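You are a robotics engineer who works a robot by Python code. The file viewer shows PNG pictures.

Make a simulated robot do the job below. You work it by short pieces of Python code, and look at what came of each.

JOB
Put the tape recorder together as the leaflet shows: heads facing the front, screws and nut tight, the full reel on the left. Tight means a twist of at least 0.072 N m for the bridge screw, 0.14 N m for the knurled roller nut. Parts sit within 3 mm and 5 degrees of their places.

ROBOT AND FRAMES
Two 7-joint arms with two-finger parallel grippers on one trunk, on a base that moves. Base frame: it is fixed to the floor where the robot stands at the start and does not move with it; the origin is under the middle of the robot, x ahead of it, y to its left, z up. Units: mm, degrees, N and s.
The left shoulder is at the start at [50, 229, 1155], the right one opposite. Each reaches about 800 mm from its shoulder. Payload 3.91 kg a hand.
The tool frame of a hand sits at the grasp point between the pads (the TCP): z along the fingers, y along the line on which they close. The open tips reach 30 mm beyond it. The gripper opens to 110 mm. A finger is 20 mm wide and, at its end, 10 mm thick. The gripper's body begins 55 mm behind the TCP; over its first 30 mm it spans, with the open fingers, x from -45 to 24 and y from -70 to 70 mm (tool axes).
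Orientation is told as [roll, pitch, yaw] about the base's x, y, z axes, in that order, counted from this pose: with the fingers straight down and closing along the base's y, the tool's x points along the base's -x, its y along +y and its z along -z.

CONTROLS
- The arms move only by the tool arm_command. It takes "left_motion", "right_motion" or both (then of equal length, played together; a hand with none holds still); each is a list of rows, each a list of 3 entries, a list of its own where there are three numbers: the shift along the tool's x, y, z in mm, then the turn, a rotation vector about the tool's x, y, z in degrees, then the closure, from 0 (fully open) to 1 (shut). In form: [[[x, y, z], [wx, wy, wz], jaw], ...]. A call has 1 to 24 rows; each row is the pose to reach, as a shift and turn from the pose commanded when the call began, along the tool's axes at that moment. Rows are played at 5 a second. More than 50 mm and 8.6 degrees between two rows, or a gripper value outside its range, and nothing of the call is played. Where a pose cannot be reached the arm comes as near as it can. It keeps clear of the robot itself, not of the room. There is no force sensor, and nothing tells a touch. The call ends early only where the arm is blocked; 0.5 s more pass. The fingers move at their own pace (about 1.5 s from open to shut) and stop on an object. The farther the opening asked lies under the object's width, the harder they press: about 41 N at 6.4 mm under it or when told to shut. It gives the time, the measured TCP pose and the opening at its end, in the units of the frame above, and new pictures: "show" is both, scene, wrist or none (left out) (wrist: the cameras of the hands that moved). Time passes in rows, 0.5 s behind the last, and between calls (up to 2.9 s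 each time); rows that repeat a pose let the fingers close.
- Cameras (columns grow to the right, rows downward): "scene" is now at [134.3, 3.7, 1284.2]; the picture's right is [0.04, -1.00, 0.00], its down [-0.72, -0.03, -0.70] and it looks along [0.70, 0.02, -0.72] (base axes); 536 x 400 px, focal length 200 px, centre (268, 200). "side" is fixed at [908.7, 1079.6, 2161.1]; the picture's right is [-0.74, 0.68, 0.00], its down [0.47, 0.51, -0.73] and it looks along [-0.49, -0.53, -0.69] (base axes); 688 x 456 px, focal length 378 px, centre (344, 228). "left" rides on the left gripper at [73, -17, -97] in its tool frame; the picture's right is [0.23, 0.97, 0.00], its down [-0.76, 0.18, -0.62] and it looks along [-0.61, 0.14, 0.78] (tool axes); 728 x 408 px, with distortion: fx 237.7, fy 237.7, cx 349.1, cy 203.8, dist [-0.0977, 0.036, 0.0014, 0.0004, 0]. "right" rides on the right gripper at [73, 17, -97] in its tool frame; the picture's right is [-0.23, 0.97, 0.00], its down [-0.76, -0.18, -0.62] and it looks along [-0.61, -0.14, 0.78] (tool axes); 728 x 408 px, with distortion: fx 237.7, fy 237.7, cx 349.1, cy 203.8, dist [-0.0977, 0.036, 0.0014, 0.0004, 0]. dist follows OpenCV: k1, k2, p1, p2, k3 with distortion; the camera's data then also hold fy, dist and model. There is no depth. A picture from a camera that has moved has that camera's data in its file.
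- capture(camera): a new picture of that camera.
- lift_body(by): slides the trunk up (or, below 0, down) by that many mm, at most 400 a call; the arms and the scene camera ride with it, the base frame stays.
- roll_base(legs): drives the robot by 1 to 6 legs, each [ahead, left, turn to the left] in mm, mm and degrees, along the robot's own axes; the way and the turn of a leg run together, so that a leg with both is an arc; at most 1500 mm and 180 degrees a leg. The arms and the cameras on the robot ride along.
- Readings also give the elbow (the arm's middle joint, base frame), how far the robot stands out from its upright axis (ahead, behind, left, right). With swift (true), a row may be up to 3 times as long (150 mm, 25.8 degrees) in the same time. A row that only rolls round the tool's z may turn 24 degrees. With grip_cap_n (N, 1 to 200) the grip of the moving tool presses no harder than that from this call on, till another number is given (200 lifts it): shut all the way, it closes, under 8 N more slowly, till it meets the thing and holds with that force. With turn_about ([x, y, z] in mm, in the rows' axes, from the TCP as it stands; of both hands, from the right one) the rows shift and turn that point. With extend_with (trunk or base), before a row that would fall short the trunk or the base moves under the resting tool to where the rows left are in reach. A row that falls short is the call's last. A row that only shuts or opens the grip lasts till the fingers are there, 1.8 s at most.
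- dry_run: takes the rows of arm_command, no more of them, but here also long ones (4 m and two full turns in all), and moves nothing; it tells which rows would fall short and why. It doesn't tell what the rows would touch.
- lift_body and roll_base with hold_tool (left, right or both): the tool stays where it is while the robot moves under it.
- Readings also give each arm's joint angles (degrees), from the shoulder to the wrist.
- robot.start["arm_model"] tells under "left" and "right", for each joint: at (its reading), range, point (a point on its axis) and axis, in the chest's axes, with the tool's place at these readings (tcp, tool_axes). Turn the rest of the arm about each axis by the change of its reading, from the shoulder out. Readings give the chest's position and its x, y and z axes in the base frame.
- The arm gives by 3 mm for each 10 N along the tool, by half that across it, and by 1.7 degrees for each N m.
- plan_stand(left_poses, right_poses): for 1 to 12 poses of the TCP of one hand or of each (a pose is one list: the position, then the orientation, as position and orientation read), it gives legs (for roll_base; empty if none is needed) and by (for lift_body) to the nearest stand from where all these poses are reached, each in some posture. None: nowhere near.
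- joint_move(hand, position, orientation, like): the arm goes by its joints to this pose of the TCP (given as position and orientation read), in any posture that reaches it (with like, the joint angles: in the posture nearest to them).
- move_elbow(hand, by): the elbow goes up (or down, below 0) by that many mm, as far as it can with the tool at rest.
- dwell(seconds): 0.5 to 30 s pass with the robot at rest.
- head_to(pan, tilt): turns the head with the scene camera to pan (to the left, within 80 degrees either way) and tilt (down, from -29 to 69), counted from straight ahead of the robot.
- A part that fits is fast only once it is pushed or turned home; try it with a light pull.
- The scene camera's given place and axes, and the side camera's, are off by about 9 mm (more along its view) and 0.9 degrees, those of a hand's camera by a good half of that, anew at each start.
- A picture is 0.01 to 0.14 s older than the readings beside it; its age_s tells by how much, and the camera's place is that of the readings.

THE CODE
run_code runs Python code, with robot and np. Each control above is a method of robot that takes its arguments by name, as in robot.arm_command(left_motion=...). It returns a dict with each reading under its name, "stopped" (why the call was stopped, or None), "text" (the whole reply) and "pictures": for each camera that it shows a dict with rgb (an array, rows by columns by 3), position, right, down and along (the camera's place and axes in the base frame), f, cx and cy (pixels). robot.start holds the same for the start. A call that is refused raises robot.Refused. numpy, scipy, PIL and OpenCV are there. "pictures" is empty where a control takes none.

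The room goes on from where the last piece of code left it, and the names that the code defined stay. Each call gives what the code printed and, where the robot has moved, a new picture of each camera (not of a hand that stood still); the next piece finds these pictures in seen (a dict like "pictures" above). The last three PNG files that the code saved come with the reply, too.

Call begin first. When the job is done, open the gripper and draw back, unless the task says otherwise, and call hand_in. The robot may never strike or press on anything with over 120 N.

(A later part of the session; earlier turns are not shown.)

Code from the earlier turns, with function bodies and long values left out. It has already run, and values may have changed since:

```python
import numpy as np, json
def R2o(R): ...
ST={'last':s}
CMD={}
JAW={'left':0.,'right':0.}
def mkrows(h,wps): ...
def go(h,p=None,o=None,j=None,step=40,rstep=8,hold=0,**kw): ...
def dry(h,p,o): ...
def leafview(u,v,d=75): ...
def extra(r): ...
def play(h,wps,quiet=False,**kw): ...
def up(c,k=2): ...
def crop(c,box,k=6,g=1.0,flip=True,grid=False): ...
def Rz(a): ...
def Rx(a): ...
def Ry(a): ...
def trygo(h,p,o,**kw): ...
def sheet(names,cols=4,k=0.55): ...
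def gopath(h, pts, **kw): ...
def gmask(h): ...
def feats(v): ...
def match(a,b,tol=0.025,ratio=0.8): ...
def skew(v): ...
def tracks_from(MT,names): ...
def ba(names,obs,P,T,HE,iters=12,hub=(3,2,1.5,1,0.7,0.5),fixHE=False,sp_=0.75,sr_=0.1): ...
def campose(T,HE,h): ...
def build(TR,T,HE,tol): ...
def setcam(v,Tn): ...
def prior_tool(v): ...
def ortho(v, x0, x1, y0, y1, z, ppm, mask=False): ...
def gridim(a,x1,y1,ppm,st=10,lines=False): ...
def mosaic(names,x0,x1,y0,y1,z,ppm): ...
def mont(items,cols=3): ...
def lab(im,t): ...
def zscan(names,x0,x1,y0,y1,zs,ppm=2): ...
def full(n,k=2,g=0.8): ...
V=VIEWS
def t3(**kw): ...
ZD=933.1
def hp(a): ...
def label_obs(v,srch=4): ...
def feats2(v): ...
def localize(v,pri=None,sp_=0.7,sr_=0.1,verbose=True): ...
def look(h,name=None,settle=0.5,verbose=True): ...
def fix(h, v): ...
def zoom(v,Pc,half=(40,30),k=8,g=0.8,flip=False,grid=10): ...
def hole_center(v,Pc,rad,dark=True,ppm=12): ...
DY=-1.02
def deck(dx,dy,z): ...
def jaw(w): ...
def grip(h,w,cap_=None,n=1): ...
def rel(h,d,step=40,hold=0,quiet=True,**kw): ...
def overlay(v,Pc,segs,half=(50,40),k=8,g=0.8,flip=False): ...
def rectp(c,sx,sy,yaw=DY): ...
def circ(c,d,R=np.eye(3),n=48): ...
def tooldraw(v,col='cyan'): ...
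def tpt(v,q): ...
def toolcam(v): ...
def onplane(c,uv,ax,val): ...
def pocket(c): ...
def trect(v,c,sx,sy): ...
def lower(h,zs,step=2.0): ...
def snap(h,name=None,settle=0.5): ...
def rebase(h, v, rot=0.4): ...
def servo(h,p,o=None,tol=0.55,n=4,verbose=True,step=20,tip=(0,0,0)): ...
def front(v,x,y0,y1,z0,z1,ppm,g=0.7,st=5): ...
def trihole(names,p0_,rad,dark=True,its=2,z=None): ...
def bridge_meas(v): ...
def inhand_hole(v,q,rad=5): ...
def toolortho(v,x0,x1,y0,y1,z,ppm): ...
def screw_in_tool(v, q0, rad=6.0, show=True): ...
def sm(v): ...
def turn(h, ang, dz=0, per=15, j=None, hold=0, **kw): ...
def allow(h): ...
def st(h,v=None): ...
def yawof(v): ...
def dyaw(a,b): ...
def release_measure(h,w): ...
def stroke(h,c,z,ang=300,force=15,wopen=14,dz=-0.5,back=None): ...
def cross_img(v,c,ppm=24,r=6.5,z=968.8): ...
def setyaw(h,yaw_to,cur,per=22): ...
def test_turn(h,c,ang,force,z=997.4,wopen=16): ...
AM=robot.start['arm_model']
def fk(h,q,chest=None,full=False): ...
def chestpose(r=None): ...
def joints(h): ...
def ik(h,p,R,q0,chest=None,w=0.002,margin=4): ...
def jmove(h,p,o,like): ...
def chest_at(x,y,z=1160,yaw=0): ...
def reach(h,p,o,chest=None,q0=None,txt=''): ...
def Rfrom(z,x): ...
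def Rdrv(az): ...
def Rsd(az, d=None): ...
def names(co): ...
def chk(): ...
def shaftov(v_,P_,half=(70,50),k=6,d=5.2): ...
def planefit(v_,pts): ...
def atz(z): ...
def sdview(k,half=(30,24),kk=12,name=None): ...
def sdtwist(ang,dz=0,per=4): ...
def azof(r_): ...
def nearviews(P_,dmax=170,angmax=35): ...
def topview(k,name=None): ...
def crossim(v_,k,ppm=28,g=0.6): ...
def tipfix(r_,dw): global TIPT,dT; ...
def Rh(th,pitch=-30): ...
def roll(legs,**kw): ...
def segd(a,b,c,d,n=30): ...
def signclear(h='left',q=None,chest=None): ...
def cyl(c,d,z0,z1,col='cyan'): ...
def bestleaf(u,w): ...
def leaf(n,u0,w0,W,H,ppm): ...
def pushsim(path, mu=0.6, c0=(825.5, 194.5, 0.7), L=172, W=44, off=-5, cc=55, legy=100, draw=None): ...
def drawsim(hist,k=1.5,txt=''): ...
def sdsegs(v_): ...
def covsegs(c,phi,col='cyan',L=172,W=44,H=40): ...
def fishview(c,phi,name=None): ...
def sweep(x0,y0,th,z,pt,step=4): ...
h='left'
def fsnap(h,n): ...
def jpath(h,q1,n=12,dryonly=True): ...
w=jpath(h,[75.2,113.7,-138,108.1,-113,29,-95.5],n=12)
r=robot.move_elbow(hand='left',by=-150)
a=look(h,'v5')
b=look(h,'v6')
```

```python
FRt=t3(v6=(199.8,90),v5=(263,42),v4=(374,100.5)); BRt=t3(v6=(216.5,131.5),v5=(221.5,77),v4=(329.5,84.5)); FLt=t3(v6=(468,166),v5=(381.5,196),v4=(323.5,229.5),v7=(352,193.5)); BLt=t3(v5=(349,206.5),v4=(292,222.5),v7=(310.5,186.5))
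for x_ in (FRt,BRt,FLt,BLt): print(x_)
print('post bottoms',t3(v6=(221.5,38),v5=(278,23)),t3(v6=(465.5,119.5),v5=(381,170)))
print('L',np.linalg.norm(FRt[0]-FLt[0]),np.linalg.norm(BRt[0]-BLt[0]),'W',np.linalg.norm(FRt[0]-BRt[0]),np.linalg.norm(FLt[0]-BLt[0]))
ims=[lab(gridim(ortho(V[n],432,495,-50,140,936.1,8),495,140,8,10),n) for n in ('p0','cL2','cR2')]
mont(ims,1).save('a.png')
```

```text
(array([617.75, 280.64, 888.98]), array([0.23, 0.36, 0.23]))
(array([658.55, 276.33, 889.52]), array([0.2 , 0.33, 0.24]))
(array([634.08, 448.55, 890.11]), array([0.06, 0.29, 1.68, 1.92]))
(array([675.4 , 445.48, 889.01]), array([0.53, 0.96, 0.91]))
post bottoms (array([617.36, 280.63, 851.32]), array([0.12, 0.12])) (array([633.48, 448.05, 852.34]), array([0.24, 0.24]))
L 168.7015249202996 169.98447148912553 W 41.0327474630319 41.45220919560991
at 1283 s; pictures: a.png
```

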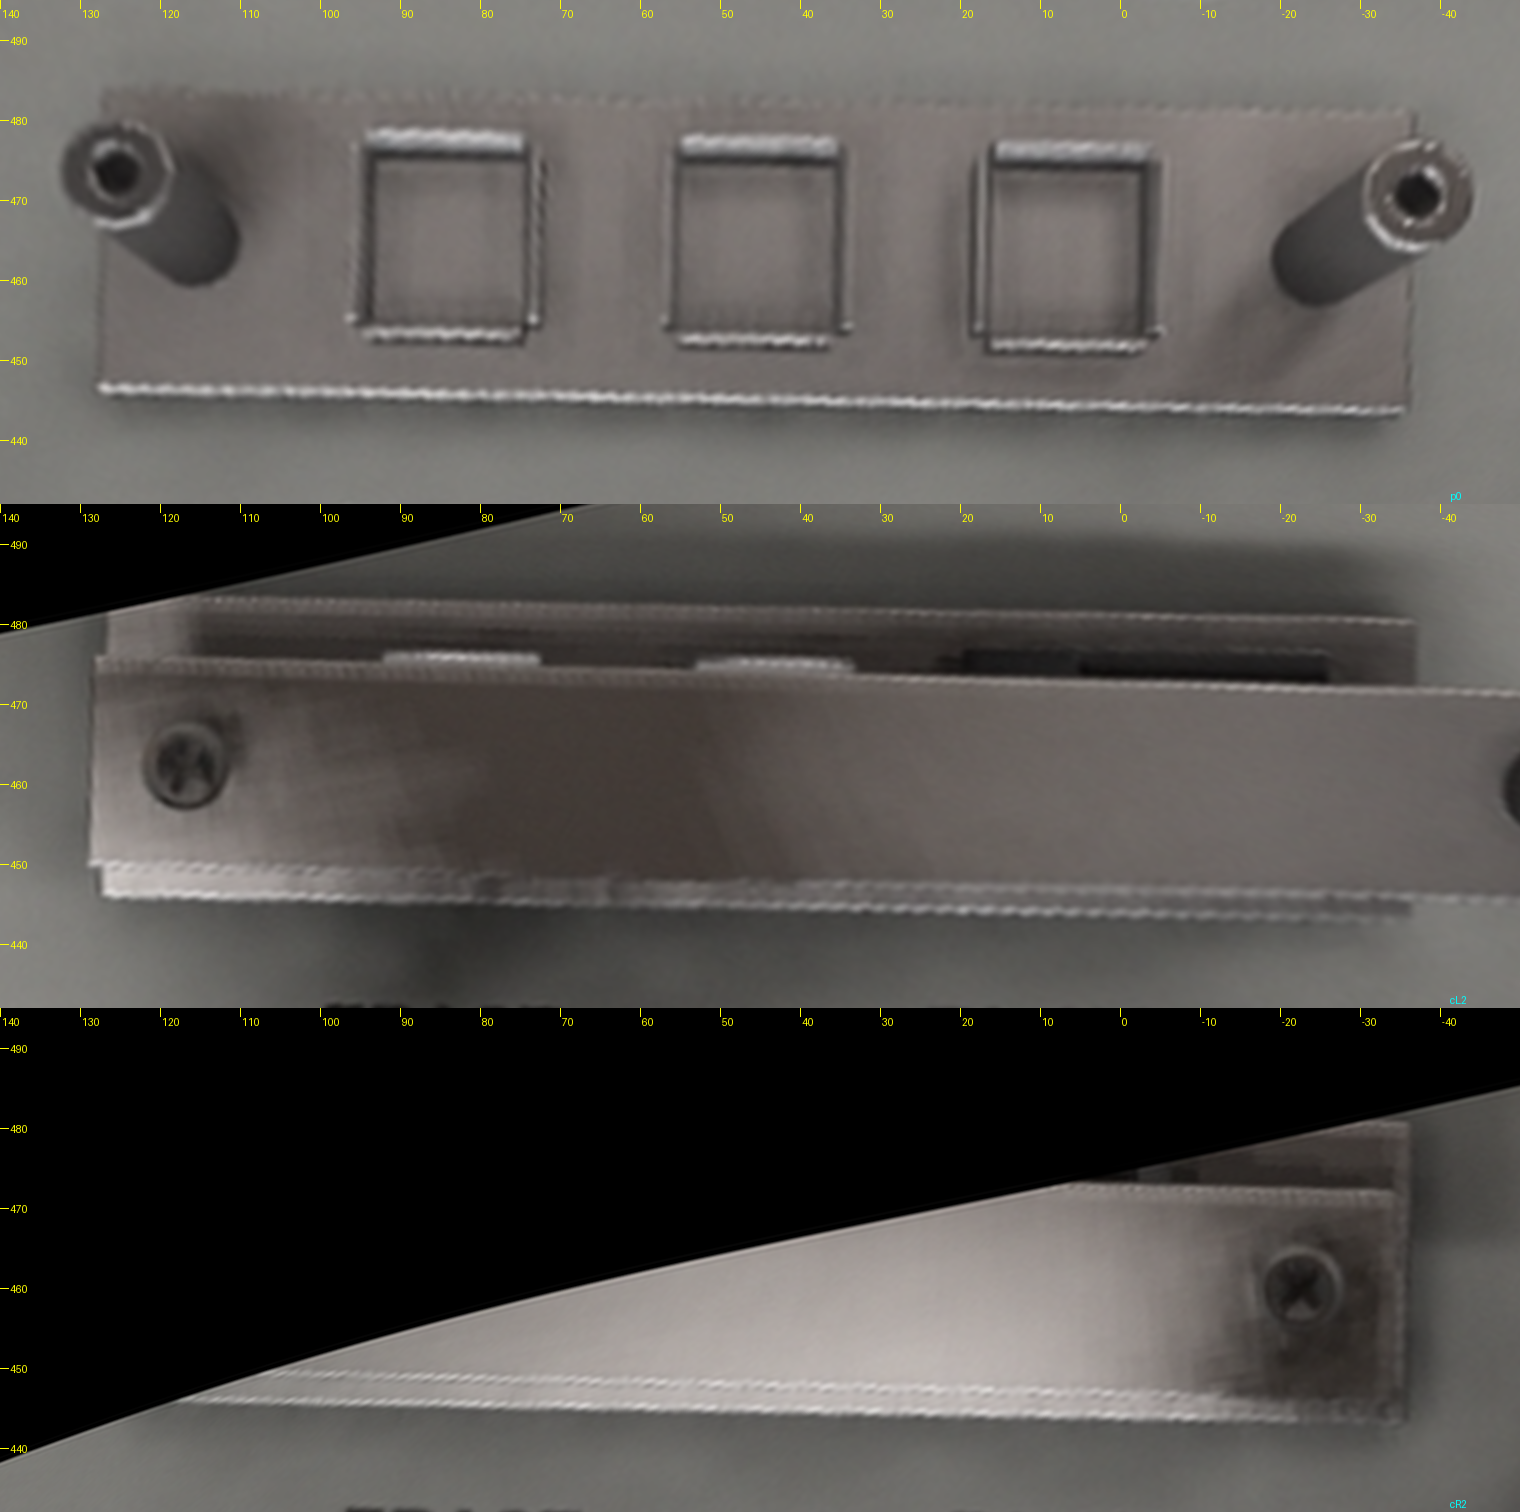

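```python
go(h,[560,300,1050],[0,0,80],quiet=True); go(h,[470,230,1120],[0,0,70],quiet=True); q0=joints(h); print(q0,ST['last']['left_elbow'])
q1,e=ik(h,CMD[h][0],CMD[h][1],[105,55,-85,120,-75,105,-45],w=0.01); print(q1,e)
for k in np.linspace(0,1,9):
    tp,tR,pts=fk(h,q0+(q1-q0)*k,None,True); print(np.round(tp),np.round(pts[3]),np.round(pts[5]))
```

```text
[-27.7 132.3  39.  124.5 -57.   72.8 -56.6] [282.7, 450.5, 1388.9]
[104.29  60.53 -83.58 124.24 -73.32 101.41 -44.45] 0.0003357615698602082
[ 469.  227. 1118.] [ 283.  449. 1387.] [ 469.  227. 1308.]
[ 465.  295. 1138.] [ 220.  483. 1371.] [ 453.  298. 1328.]
[ 451.  338. 1139.] [ 175.  509. 1333.] [ 433.  355. 1328.]
[ 441.  353. 1127.] [ 156.  527. 1283.] [ 421.  389. 1312.]
[ 441.  342. 1111.] [ 165.  537. 1234.] [ 425.  397. 1292.]
[ 448.  314. 1101.] [ 198.  537. 1199.] [ 440.  379. 1279.]
[ 457.  279. 1100.] [ 245.  529. 1187.] [ 458.  339. 1280.]
[ 464.  248. 1107.] [ 293.  512. 1203.] [ 470.  286. 1293.]
[ 470.  230. 1120.] [ 331.  489. 1245.] [ 470.  230. 1310.]
at 1286 s; pictures: scene, left, side
```

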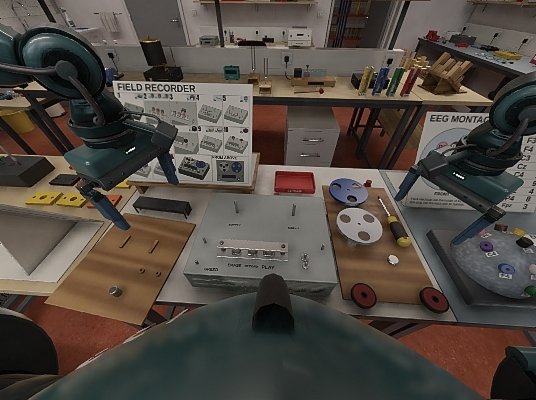

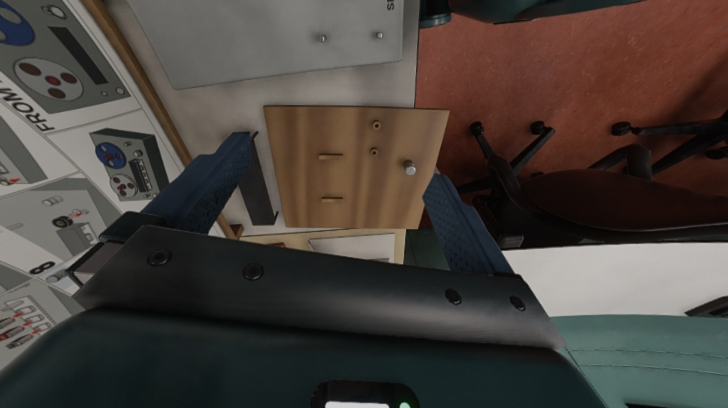

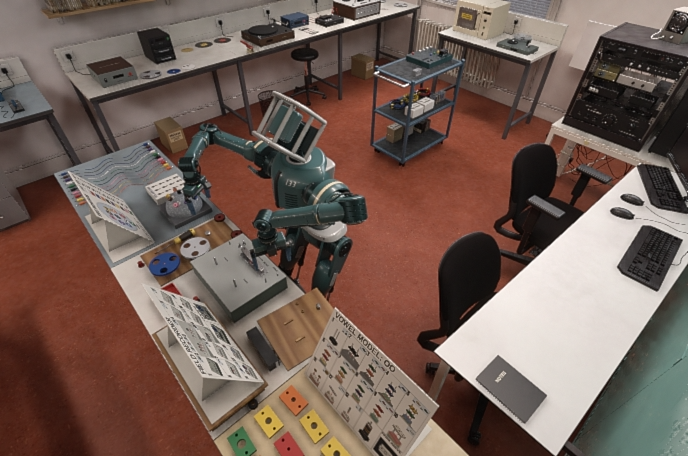

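```python
jmove(h,[470,230,1120],[0,0,70],q1)
go(h,[620,330,1000],[0,0,84.4],j=jaw(57),quiet=True); print(joints(h),signclear())
v=servo(h,[645.0,348.8,935],[0,0,84.4],n=3)
def boxsegs(c,yaw,z0,L=169,W=41.2,H=37.7,col='cyan'):
    b=rectp([c[0],c[1],z0],W,L,yaw); t=[p+[0,0,H] for p in b]
    fine=lambda P_:[a+(b_-a)*k for a,b_ in zip(P_[:-1],P_[1:]) for k in np.linspace(0,1,8)]
    return [(fine(t),col)]+[([p,q],col) for p,q in zip(b[:4],t[:4])]
overlay(v,[646,340,890],boxsegs((646.4,362.7),-5.6,851.5)+tooldraw(v,'yellow'),half=(100,125),k=4,g=0.5,flip=True).save('a.png')
```

```text
[]
left t=1290.9 p=[ 470.7  229.1 1119.2] o=[ 0.2 -0.1 69.9] open=110.0 err=[ 0.7 -0.9 -0.8] rerr=[ 0.16  0.15 -0.1 ] stop=None
[ 78.2  54.7 -53.2 124.2 -80.  116.3 -40.6] [355.5, 472.4, 1173.5]
[ 77.5  55.2 -74.5  89.  -97.3  95.  -63.2] [118, 111, 243]
 l1368 err [0.82 0.81 1.09] rerr [ 0.08 -0.18  0.14] sd [0.42 0.38 0.4 ] open 59.1
 l1369 err [-0.72 -0.54  0.19] rerr [ 0.07 -0.16  0.09] sd [0.42 0.34 0.34] open 59.0
 l1370 err [ 1.13 -0.18 -0.15] rerr [ 0.11 -0.2   0.11] sd [0.42 0.34 0.33] open 61.1
at 1298 s; pictures: scene, left, side, a.png
```

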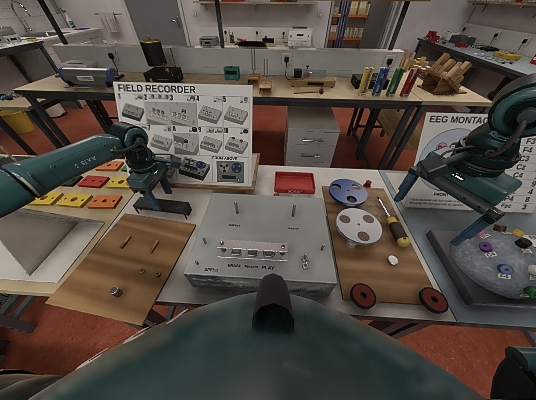

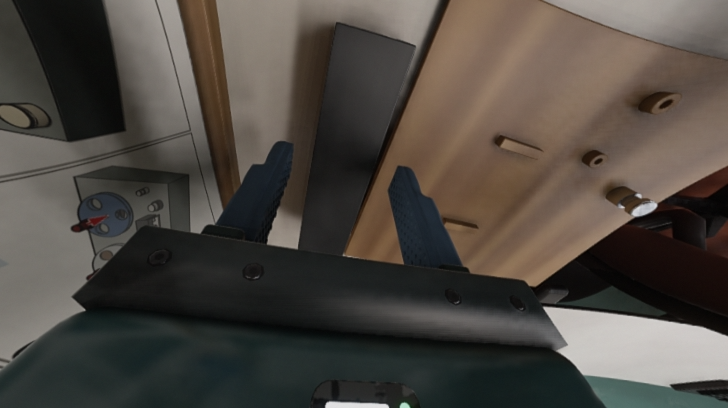

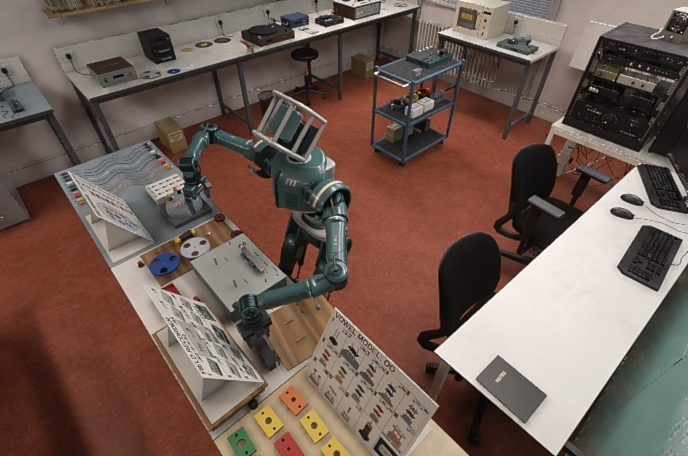

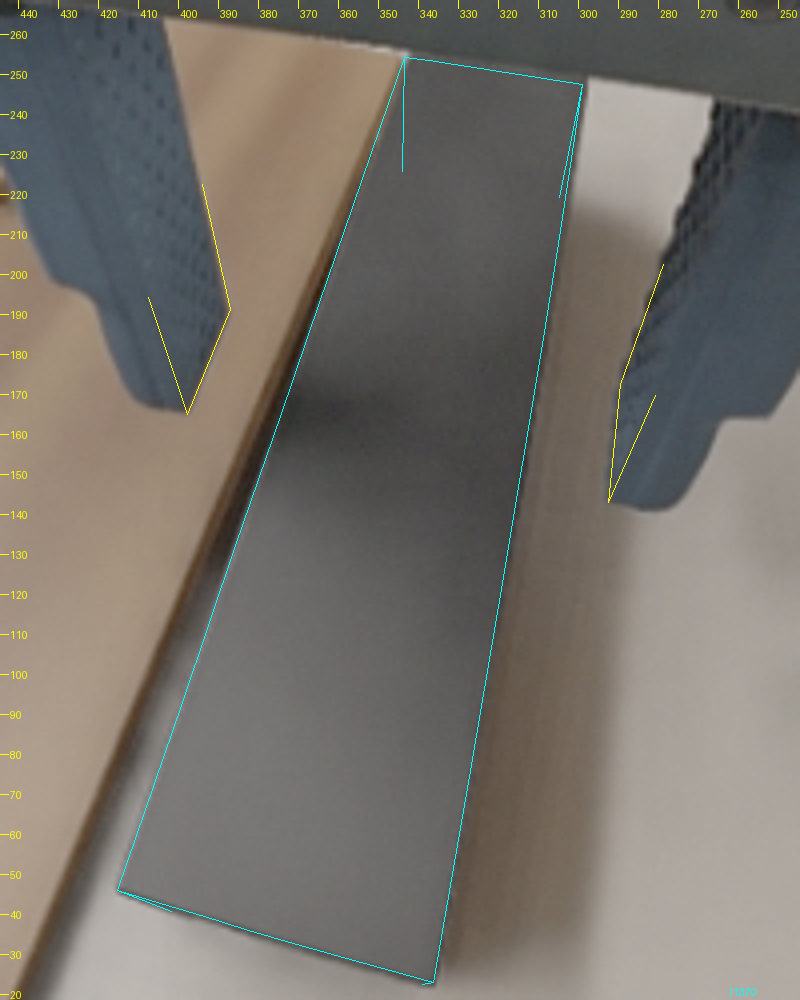

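```python
rel(h,[-1,0,-29],step=8); v0=st(h)
grip(h,0,20,n=3); v1=st(h)
rel(h,[0,0,20],step=6); rel(h,[-10,0,60],step=20); v2=st(h)
print('top z in tool',v1['T'][0][2]-889.2)
zt=v1['T'][0][2]-889.2
mont([toolortho(v_,-45,80,-30,30,zt,8) for v_ in (v1,v2)],2).save('a.png')
```

```text
l1371 yaw 84.4 cmdz 905.8 tcp [643.5 347.7 905.4] d [-1.63 -0.92 -0.44] rerr [ 0.08 -0.15  0.21] open 56.7 sd [0.5 0.1]
 l1372 yaw 84.4 cmdz 905.8 tcp [643.54 347.67 905.51] d [-1.59 -0.95 -0.33] rerr [ 0.08 -0.14  0.23] open 41.7 sd [0.5 0.1]
 l1373 yaw 84.4 cmdz 985.8 tcp [635.84 348.76 985.36] d [ 0.71  0.14 -0.49] rerr [ 0.04 -0.09  0.17] open 41.7 sd [0.31 0.06]
top z in tool 16.310901607376536
at 1305 s; pictures: scene, left, side, a.png
```

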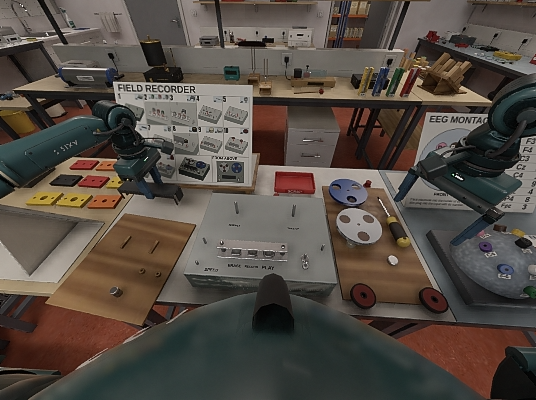

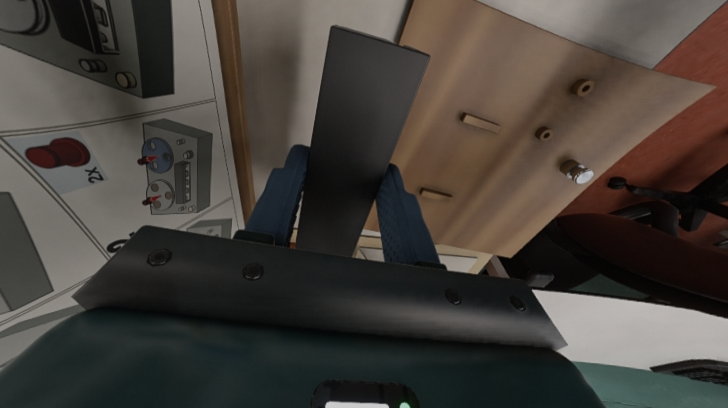

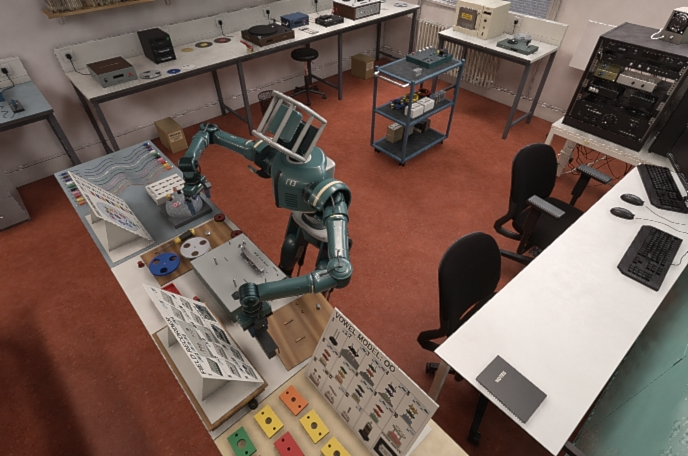

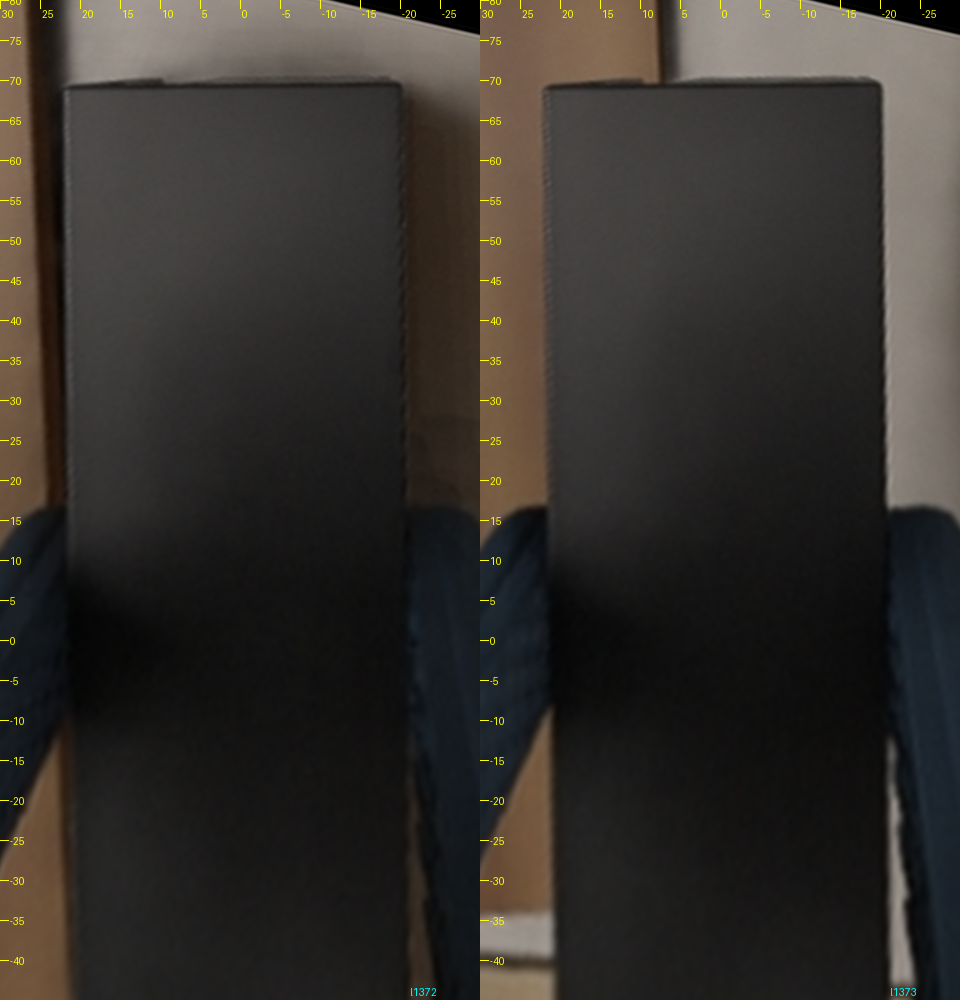

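```python
CT=np.array([-15.1,-0.08,54.0]); CYAW=0.63
def covpose(v_):
    c_=tpt(v_,CT); Rc=v_['T'][1]@Rz(CYAW); ax_=-Rc[:,0]
    return c_,np.degrees(np.arctan2(-ax_[0],ax_[1])),np.degrees(np.arcsin(ax_[2])),np.degrees(np.arcsin(Rc[2,1]))
def covst(v_=None):
    v_=v_ or look('left',verbose=False); c_,yw,tl,rl=covpose(v_); d=Rz(-DY)@(c_-deck(0,0,ZD))
    print(f" {v_['name']} cover off {np.round(d,2)} yaw err {yw-DY:.2f} tilt {tl:.2f} roll {rl:.2f} dz vs cmd {v_['T'][0][2]-CMD['left'][0][2]:.2f} sd {v_.get('sd',np.ones(3))[:3]} open {v_['open']}"); return v_
go(h,[560,250,1060],[0,0,89.6],quiet=True); go(h,[463.5,30.5,1060],[0,0,89.6],quiet=True); print(joints(h))
v=servo(h,deck(0,0,975),[0,0,89.6],tip=CT,n=3,tol=0.5); covst(v)
go('right',[440,-230,1060],[0,0,-90],j=jaw(20),quiet=True); go('right',[392,-160,1005],[0,0,-170],quiet=True); print(joints('right'))
r_=look('right')
```

```text
[ 84.5  20.4 -75.5 115.6 -89.3 103.6   3.8]
 l1374 err [-0.68 -0.89 -0.98] rerr [-0.02  0.01 -0.33] sd [0.18 0.3  0.34] open 41.7
 l1375 err [ 0.58 -0.23  0.37] rerr [-0.05  0.   -0.26] sd [0.16 0.28 0.31] open 41.7
 l1376 err [-0.44 -0.22  0.16] rerr [-0.06  0.01 -0.29] sd [0.16 0.28 0.31] open 41.7
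 l1376 cover off [-0.44 -0.23 42.06] yaw err -0.30 tilt -0.07 roll 0.01 dz vs cmd 0.00 sd [0.16 0.28 0.31] open 41.7
[ 103.    50.7 -105.   143.3  -89.1   80.8   81.9]
r1377: 8 feats (6 ok), 0 labels []; tcp [ 389.72 -160.51 1006.33] o [   0.25    0.08 -170.05] d=[-0.04  0.33 -0.14  0.03  0.   -0.01] sd=[0.25 0.43 0.33] vs cmd [-2.28 -0.51  1.33]
at 1316 s; pictures: scene, right, left, side
```

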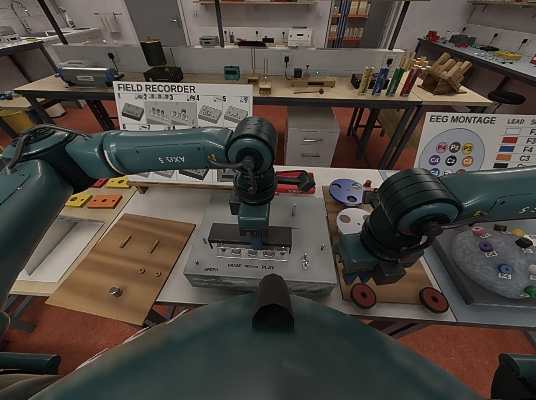

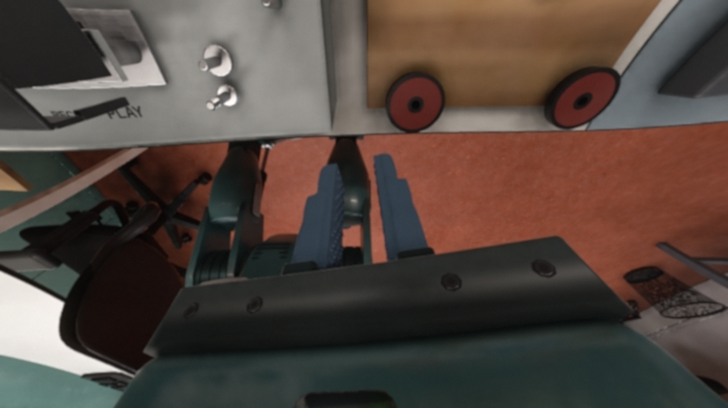

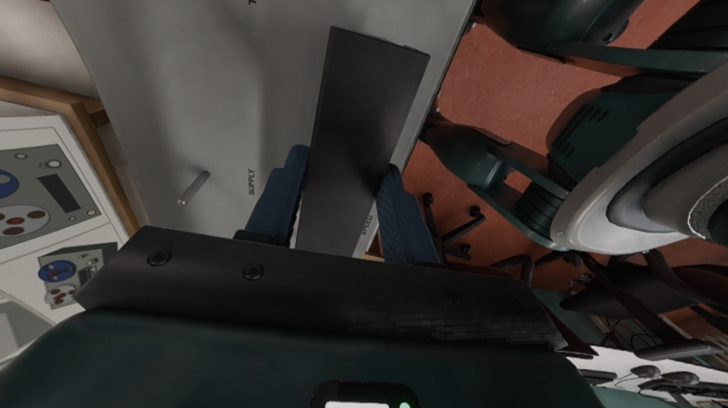

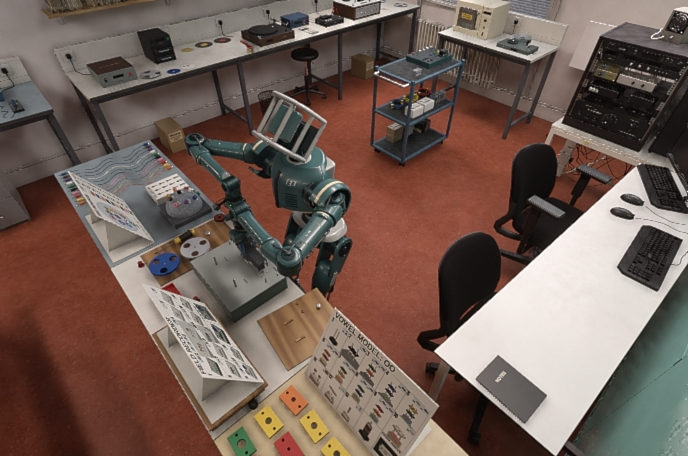

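```python
go('right',[405,-150,1000],[0,0,-172],quiet=True)
go(h,None,[0,0,89.9],quiet=True)
rel(h,[0,0,-12],step=4); covst(); rel(h,[0,0,-24],step=5); v=covst()
def plate(col='lime'): return [([deck(a*18.6,b*81.95,936.1) for a,b in ((1,1),(1,0),(1,-1),(-1,-1),(-1,0),(-1,1),(1,1))],col)]
def covbottom(v_,col='cyan'):
    Rc=v_['T'][1]@Rz(CYAW); c_=tpt(v_,CT); return [([c_+Rc@np.array([a*84.7,b*21,0]) for a,b in ((1,1),(1,-1),(0,-1),(-1,-1),(-1,1),(0,1),(1,1))],col)]
r_=look('right'); 
im=overlay(r_,deck(0,-80,940),plate()+covbottom(v),half=(70,60),k=7,g=0.5); mont([im,zoom(r_,deck(0,-80,940),half=(70,60),k=7,g=0.5)],2).save('a.png')
```

```text
l1378 cover off [-0.45  0.19 30.62] yaw err 0.19 tilt -0.10 roll -0.10 dz vs cmd 0.57 sd [0.15 0.28 0.35] open 41.7
 l1379 cover off [-0.76  0.05  6.8 ] yaw err 0.15 tilt -0.08 roll -0.08 dz vs cmd 0.74 sd [0.15 0.23 0.25] open 41.7
r1380: 1 feats (1 ok), 0 labels []; tcp [ 403.23 -150.45 1001.07] o [   0.23    0.11 -172.03] d=[-0.    0.22 -0.22  0.03 -0.   -0.  ] sd=[0.51 0.59 0.6 ] vs cmd [-1.77 -0.45  1.07]
at 1321 s; pictures: scene, right, left, side, a.png
```

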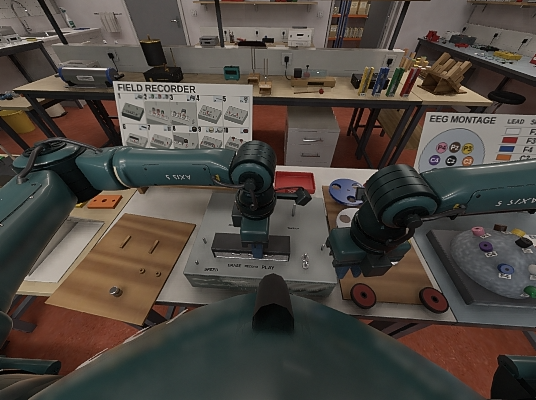

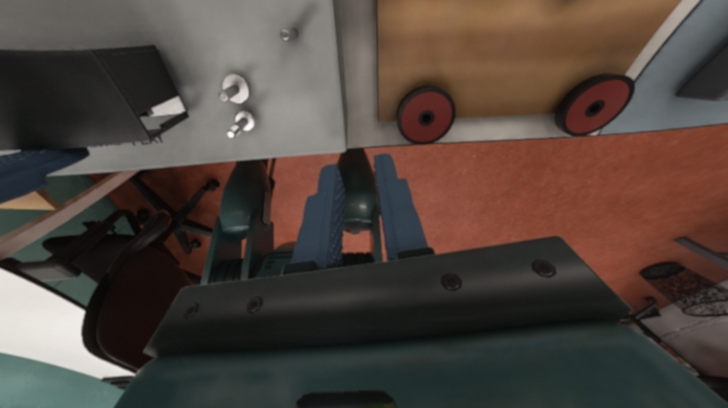

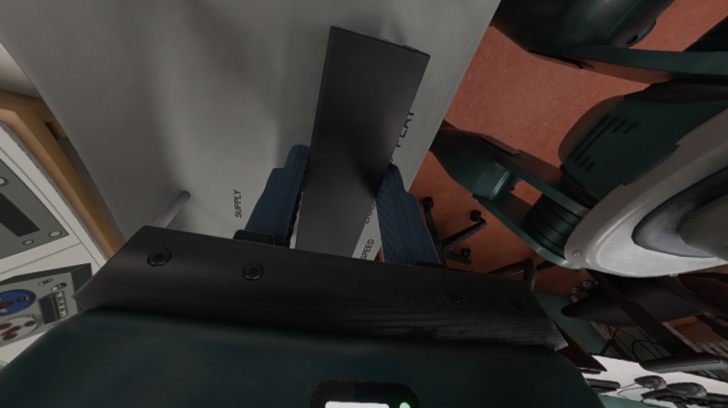

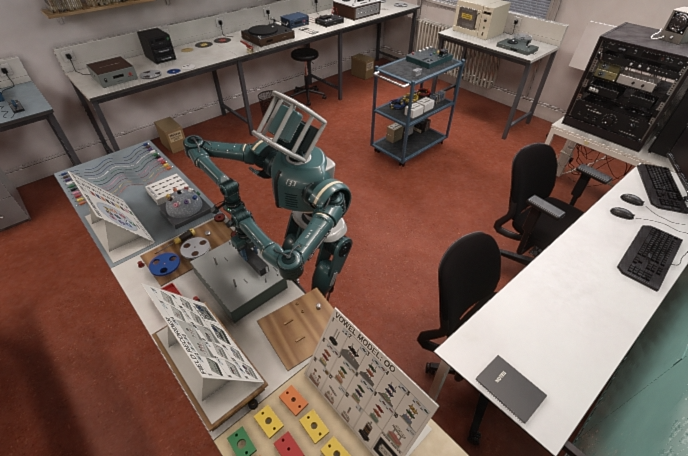

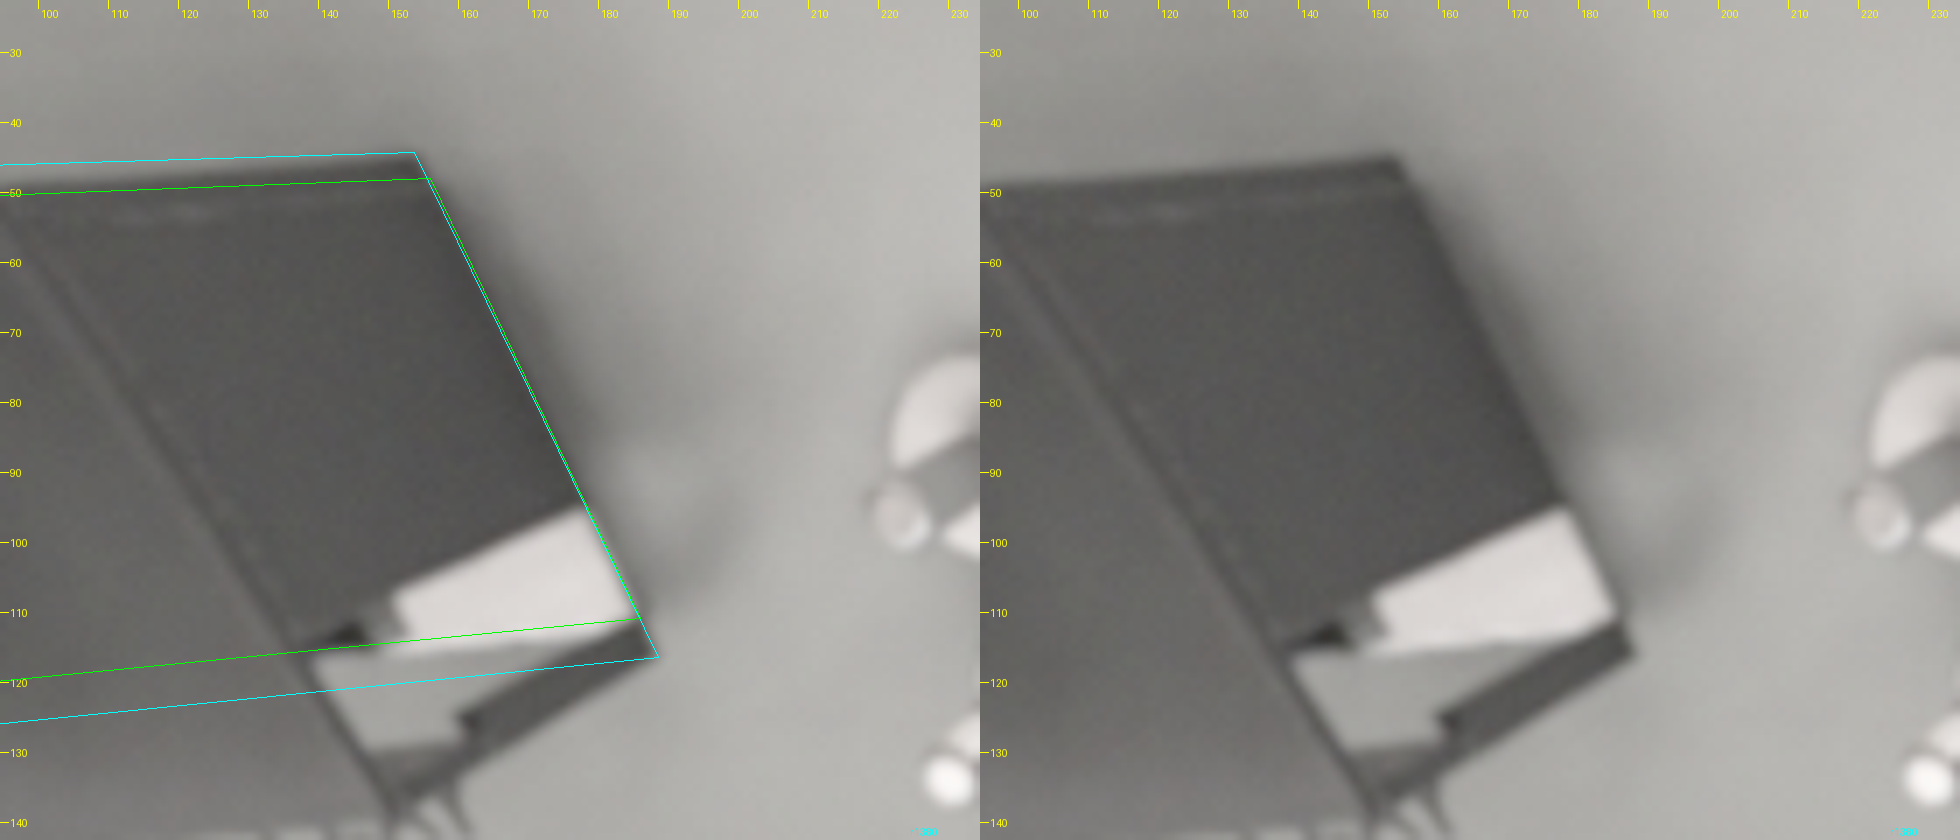

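```python
rel(h,[0.9,0,-2],step=2); covst()
for dz in (-1,-1,-1,-1,-1):
    rel(h,[0,0,dz]); v=covst()
r_=look('right',verbose=False); zoom(r_,deck(0,-80,940),half=(70,60),k=7,g=0.5).save('a.png')
```

```text
l1381 cover off [0.41 0.2  5.  ] yaw err 0.26 tilt 0.02 roll -0.09 dz vs cmd 0.91 sd [0.13 0.15 0.19] open 41.7
 l1382 cover off [ 0.48 -0.23  4.93] yaw err 0.25 tilt 0.08 roll -0.12 dz vs cmd 1.83 sd [0.12 0.14 0.18] open 41.7
 l1383 cover off [ 0.58 -0.17  4.81] yaw err 0.22 tilt 0.12 roll -0.20 dz vs cmd 2.70 sd [0.12 0.14 0.18] open 41.7
 l1384 cover off [ 0.73 -0.21  4.6 ] yaw err 0.23 tilt 0.25 roll -0.32 dz vs cmd 3.45 sd [0.1  0.13 0.18] open 41.7
 l1385 cover off [ 1.56 -1.13  0.94] yaw err 0.06 tilt -0.26 roll -0.15 dz vs cmd 0.93 sd [0.1  0.14 0.19] open 41.7
 l1386 cover off [ 1.55 -1.17  0.96] yaw err 0.07 tilt -0.23 roll -0.16 dz vs cmd 1.94 sd [0.1  0.12 0.18] open 41.7
at 1327 s; pictures: scene, left, side, a.png
```

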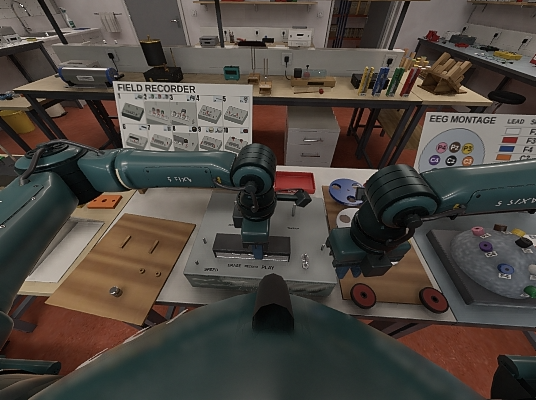

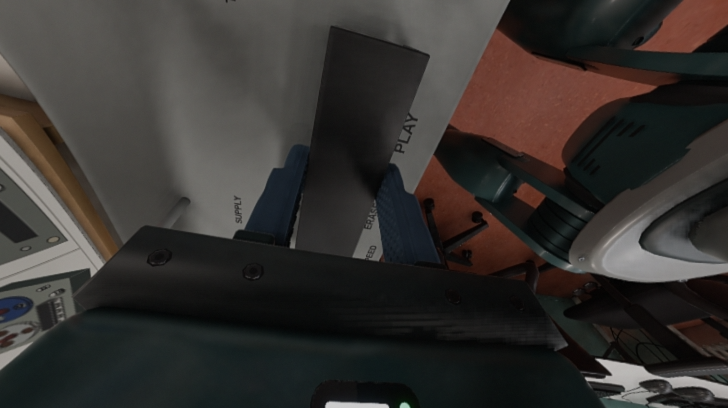

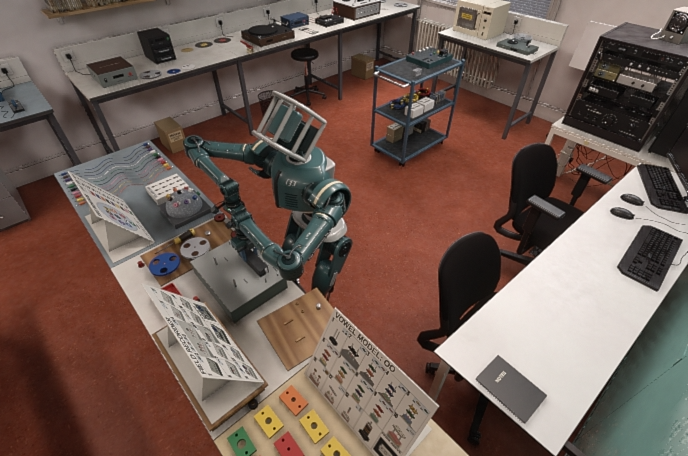

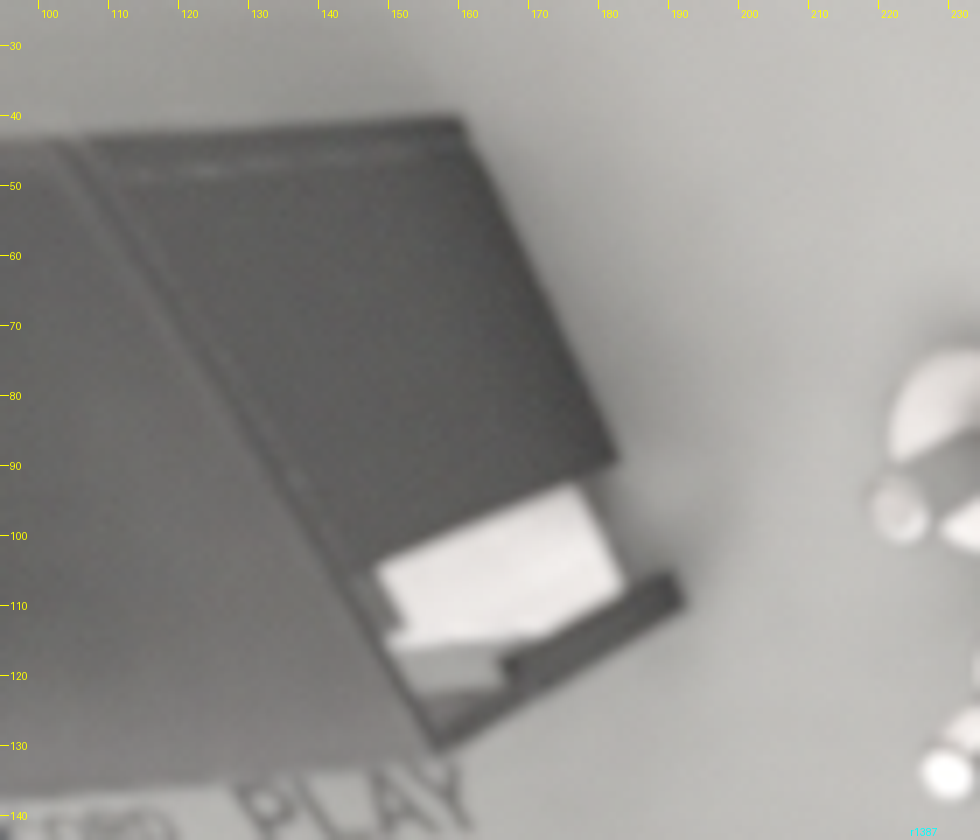

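```python
rel(h,[0,0,-3],step=1.5); covst()
rel(h,[0,0,5],step=2); covst()
rel(h,[0,0,1]); covst(); rel(h,[0,0,1]); v=covst()
```

```text
l1388 cover off [ 1.52 -1.14  0.91] yaw err 0.05 tilt -0.24 roll -0.22 dz vs cmd 4.89 sd [0.12 0.15 0.19] open 41.7
 l1389 cover off [ 1.55 -1.16  0.88] yaw err 0.05 tilt -0.25 roll -0.18 dz vs cmd -0.14 sd [0.1  0.13 0.18] open 41.7
 l1390 cover off [ 1.56 -1.17  0.93] yaw err 0.05 tilt -0.25 roll -0.17 dz vs cmd -1.08 sd [0.12 0.14 0.18] open 41.7
 l1391 cover off [ 1.54 -1.1   0.84] yaw err 0.06 tilt -0.24 roll -0.19 dz vs cmd -2.18 sd [0.11 0.13 0.2 ] open 41.7
at 1331 s; pictures: scene, side
```

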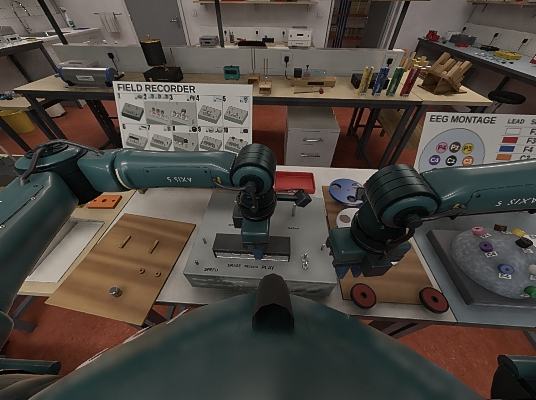

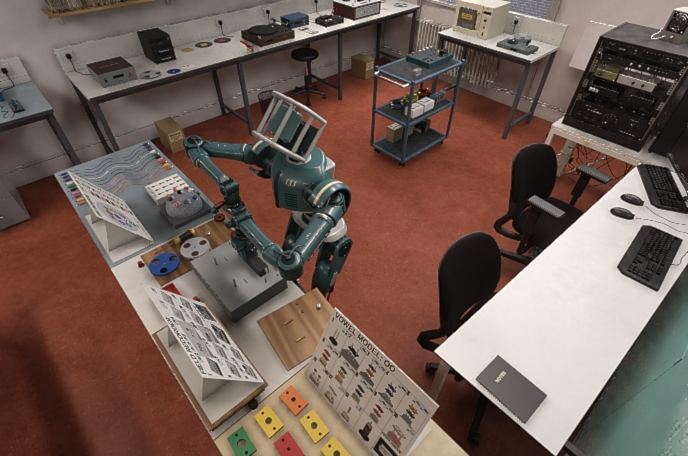

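```python
rel(h,[0,0,-2.5]); grip(h,62,n=2); rel(h,[0,0,35],step=12); a=look(h,'cv1')
go('right',[440,-230,1060],[0,0,-90],quiet=True); go('right',[490,-300,1080],[0,0,-60],j=0,quiet=True)
go(h,[450,46,1030],[0,-10,5],j=0,quiet=True); b=look(h,'cv2'); print(joints(h))
cs=boxsegs(deck(0,0,0)[:2],DY,ZD,L=169.4,W=42,H=38.5)
mont([overlay(a,deck(0,0,960),cs,half=(120,110),k=4,g=0.5,flip=True),overlay(b,deck(0,0,950),cs,half=(160,70),k=4,g=0.5,flip=True)],1).save('a.png')
```

```text
cv1: 63 feats (51 ok), 8 labels [0.1 0.2 0.  0.  0.  0.  0.1 0.1]; tcp [ 464.8   30.6 1022.8] o [-0.16 -0.23 89.71] d=[ 0.61 -0.05  0.1   0.04 -0.1   0.07] sd=[0.14 0.12 0.23] vs cmd [1.3  0.19 0.12]
cv2: 151 feats (133 ok), 10 labels [0.2 0.1 0.1 0.1 0.1 0.1 0.1 0.  0.1 0.1]; tcp [ 449.76   46.54 1030.77] o [-0.01 -9.9   5.04] d=[-0.01 -0.04  0.07 -0.06 -0.   -0.01] sd=[0.11 0.07 0.14] vs cmd [-0.24  0.54  0.77]
[ 88.9  24.7 -86.5 126.6 -98.6  95.8 -74. ]
at 1341 s; pictures: scene, right, left, side, a.png
```

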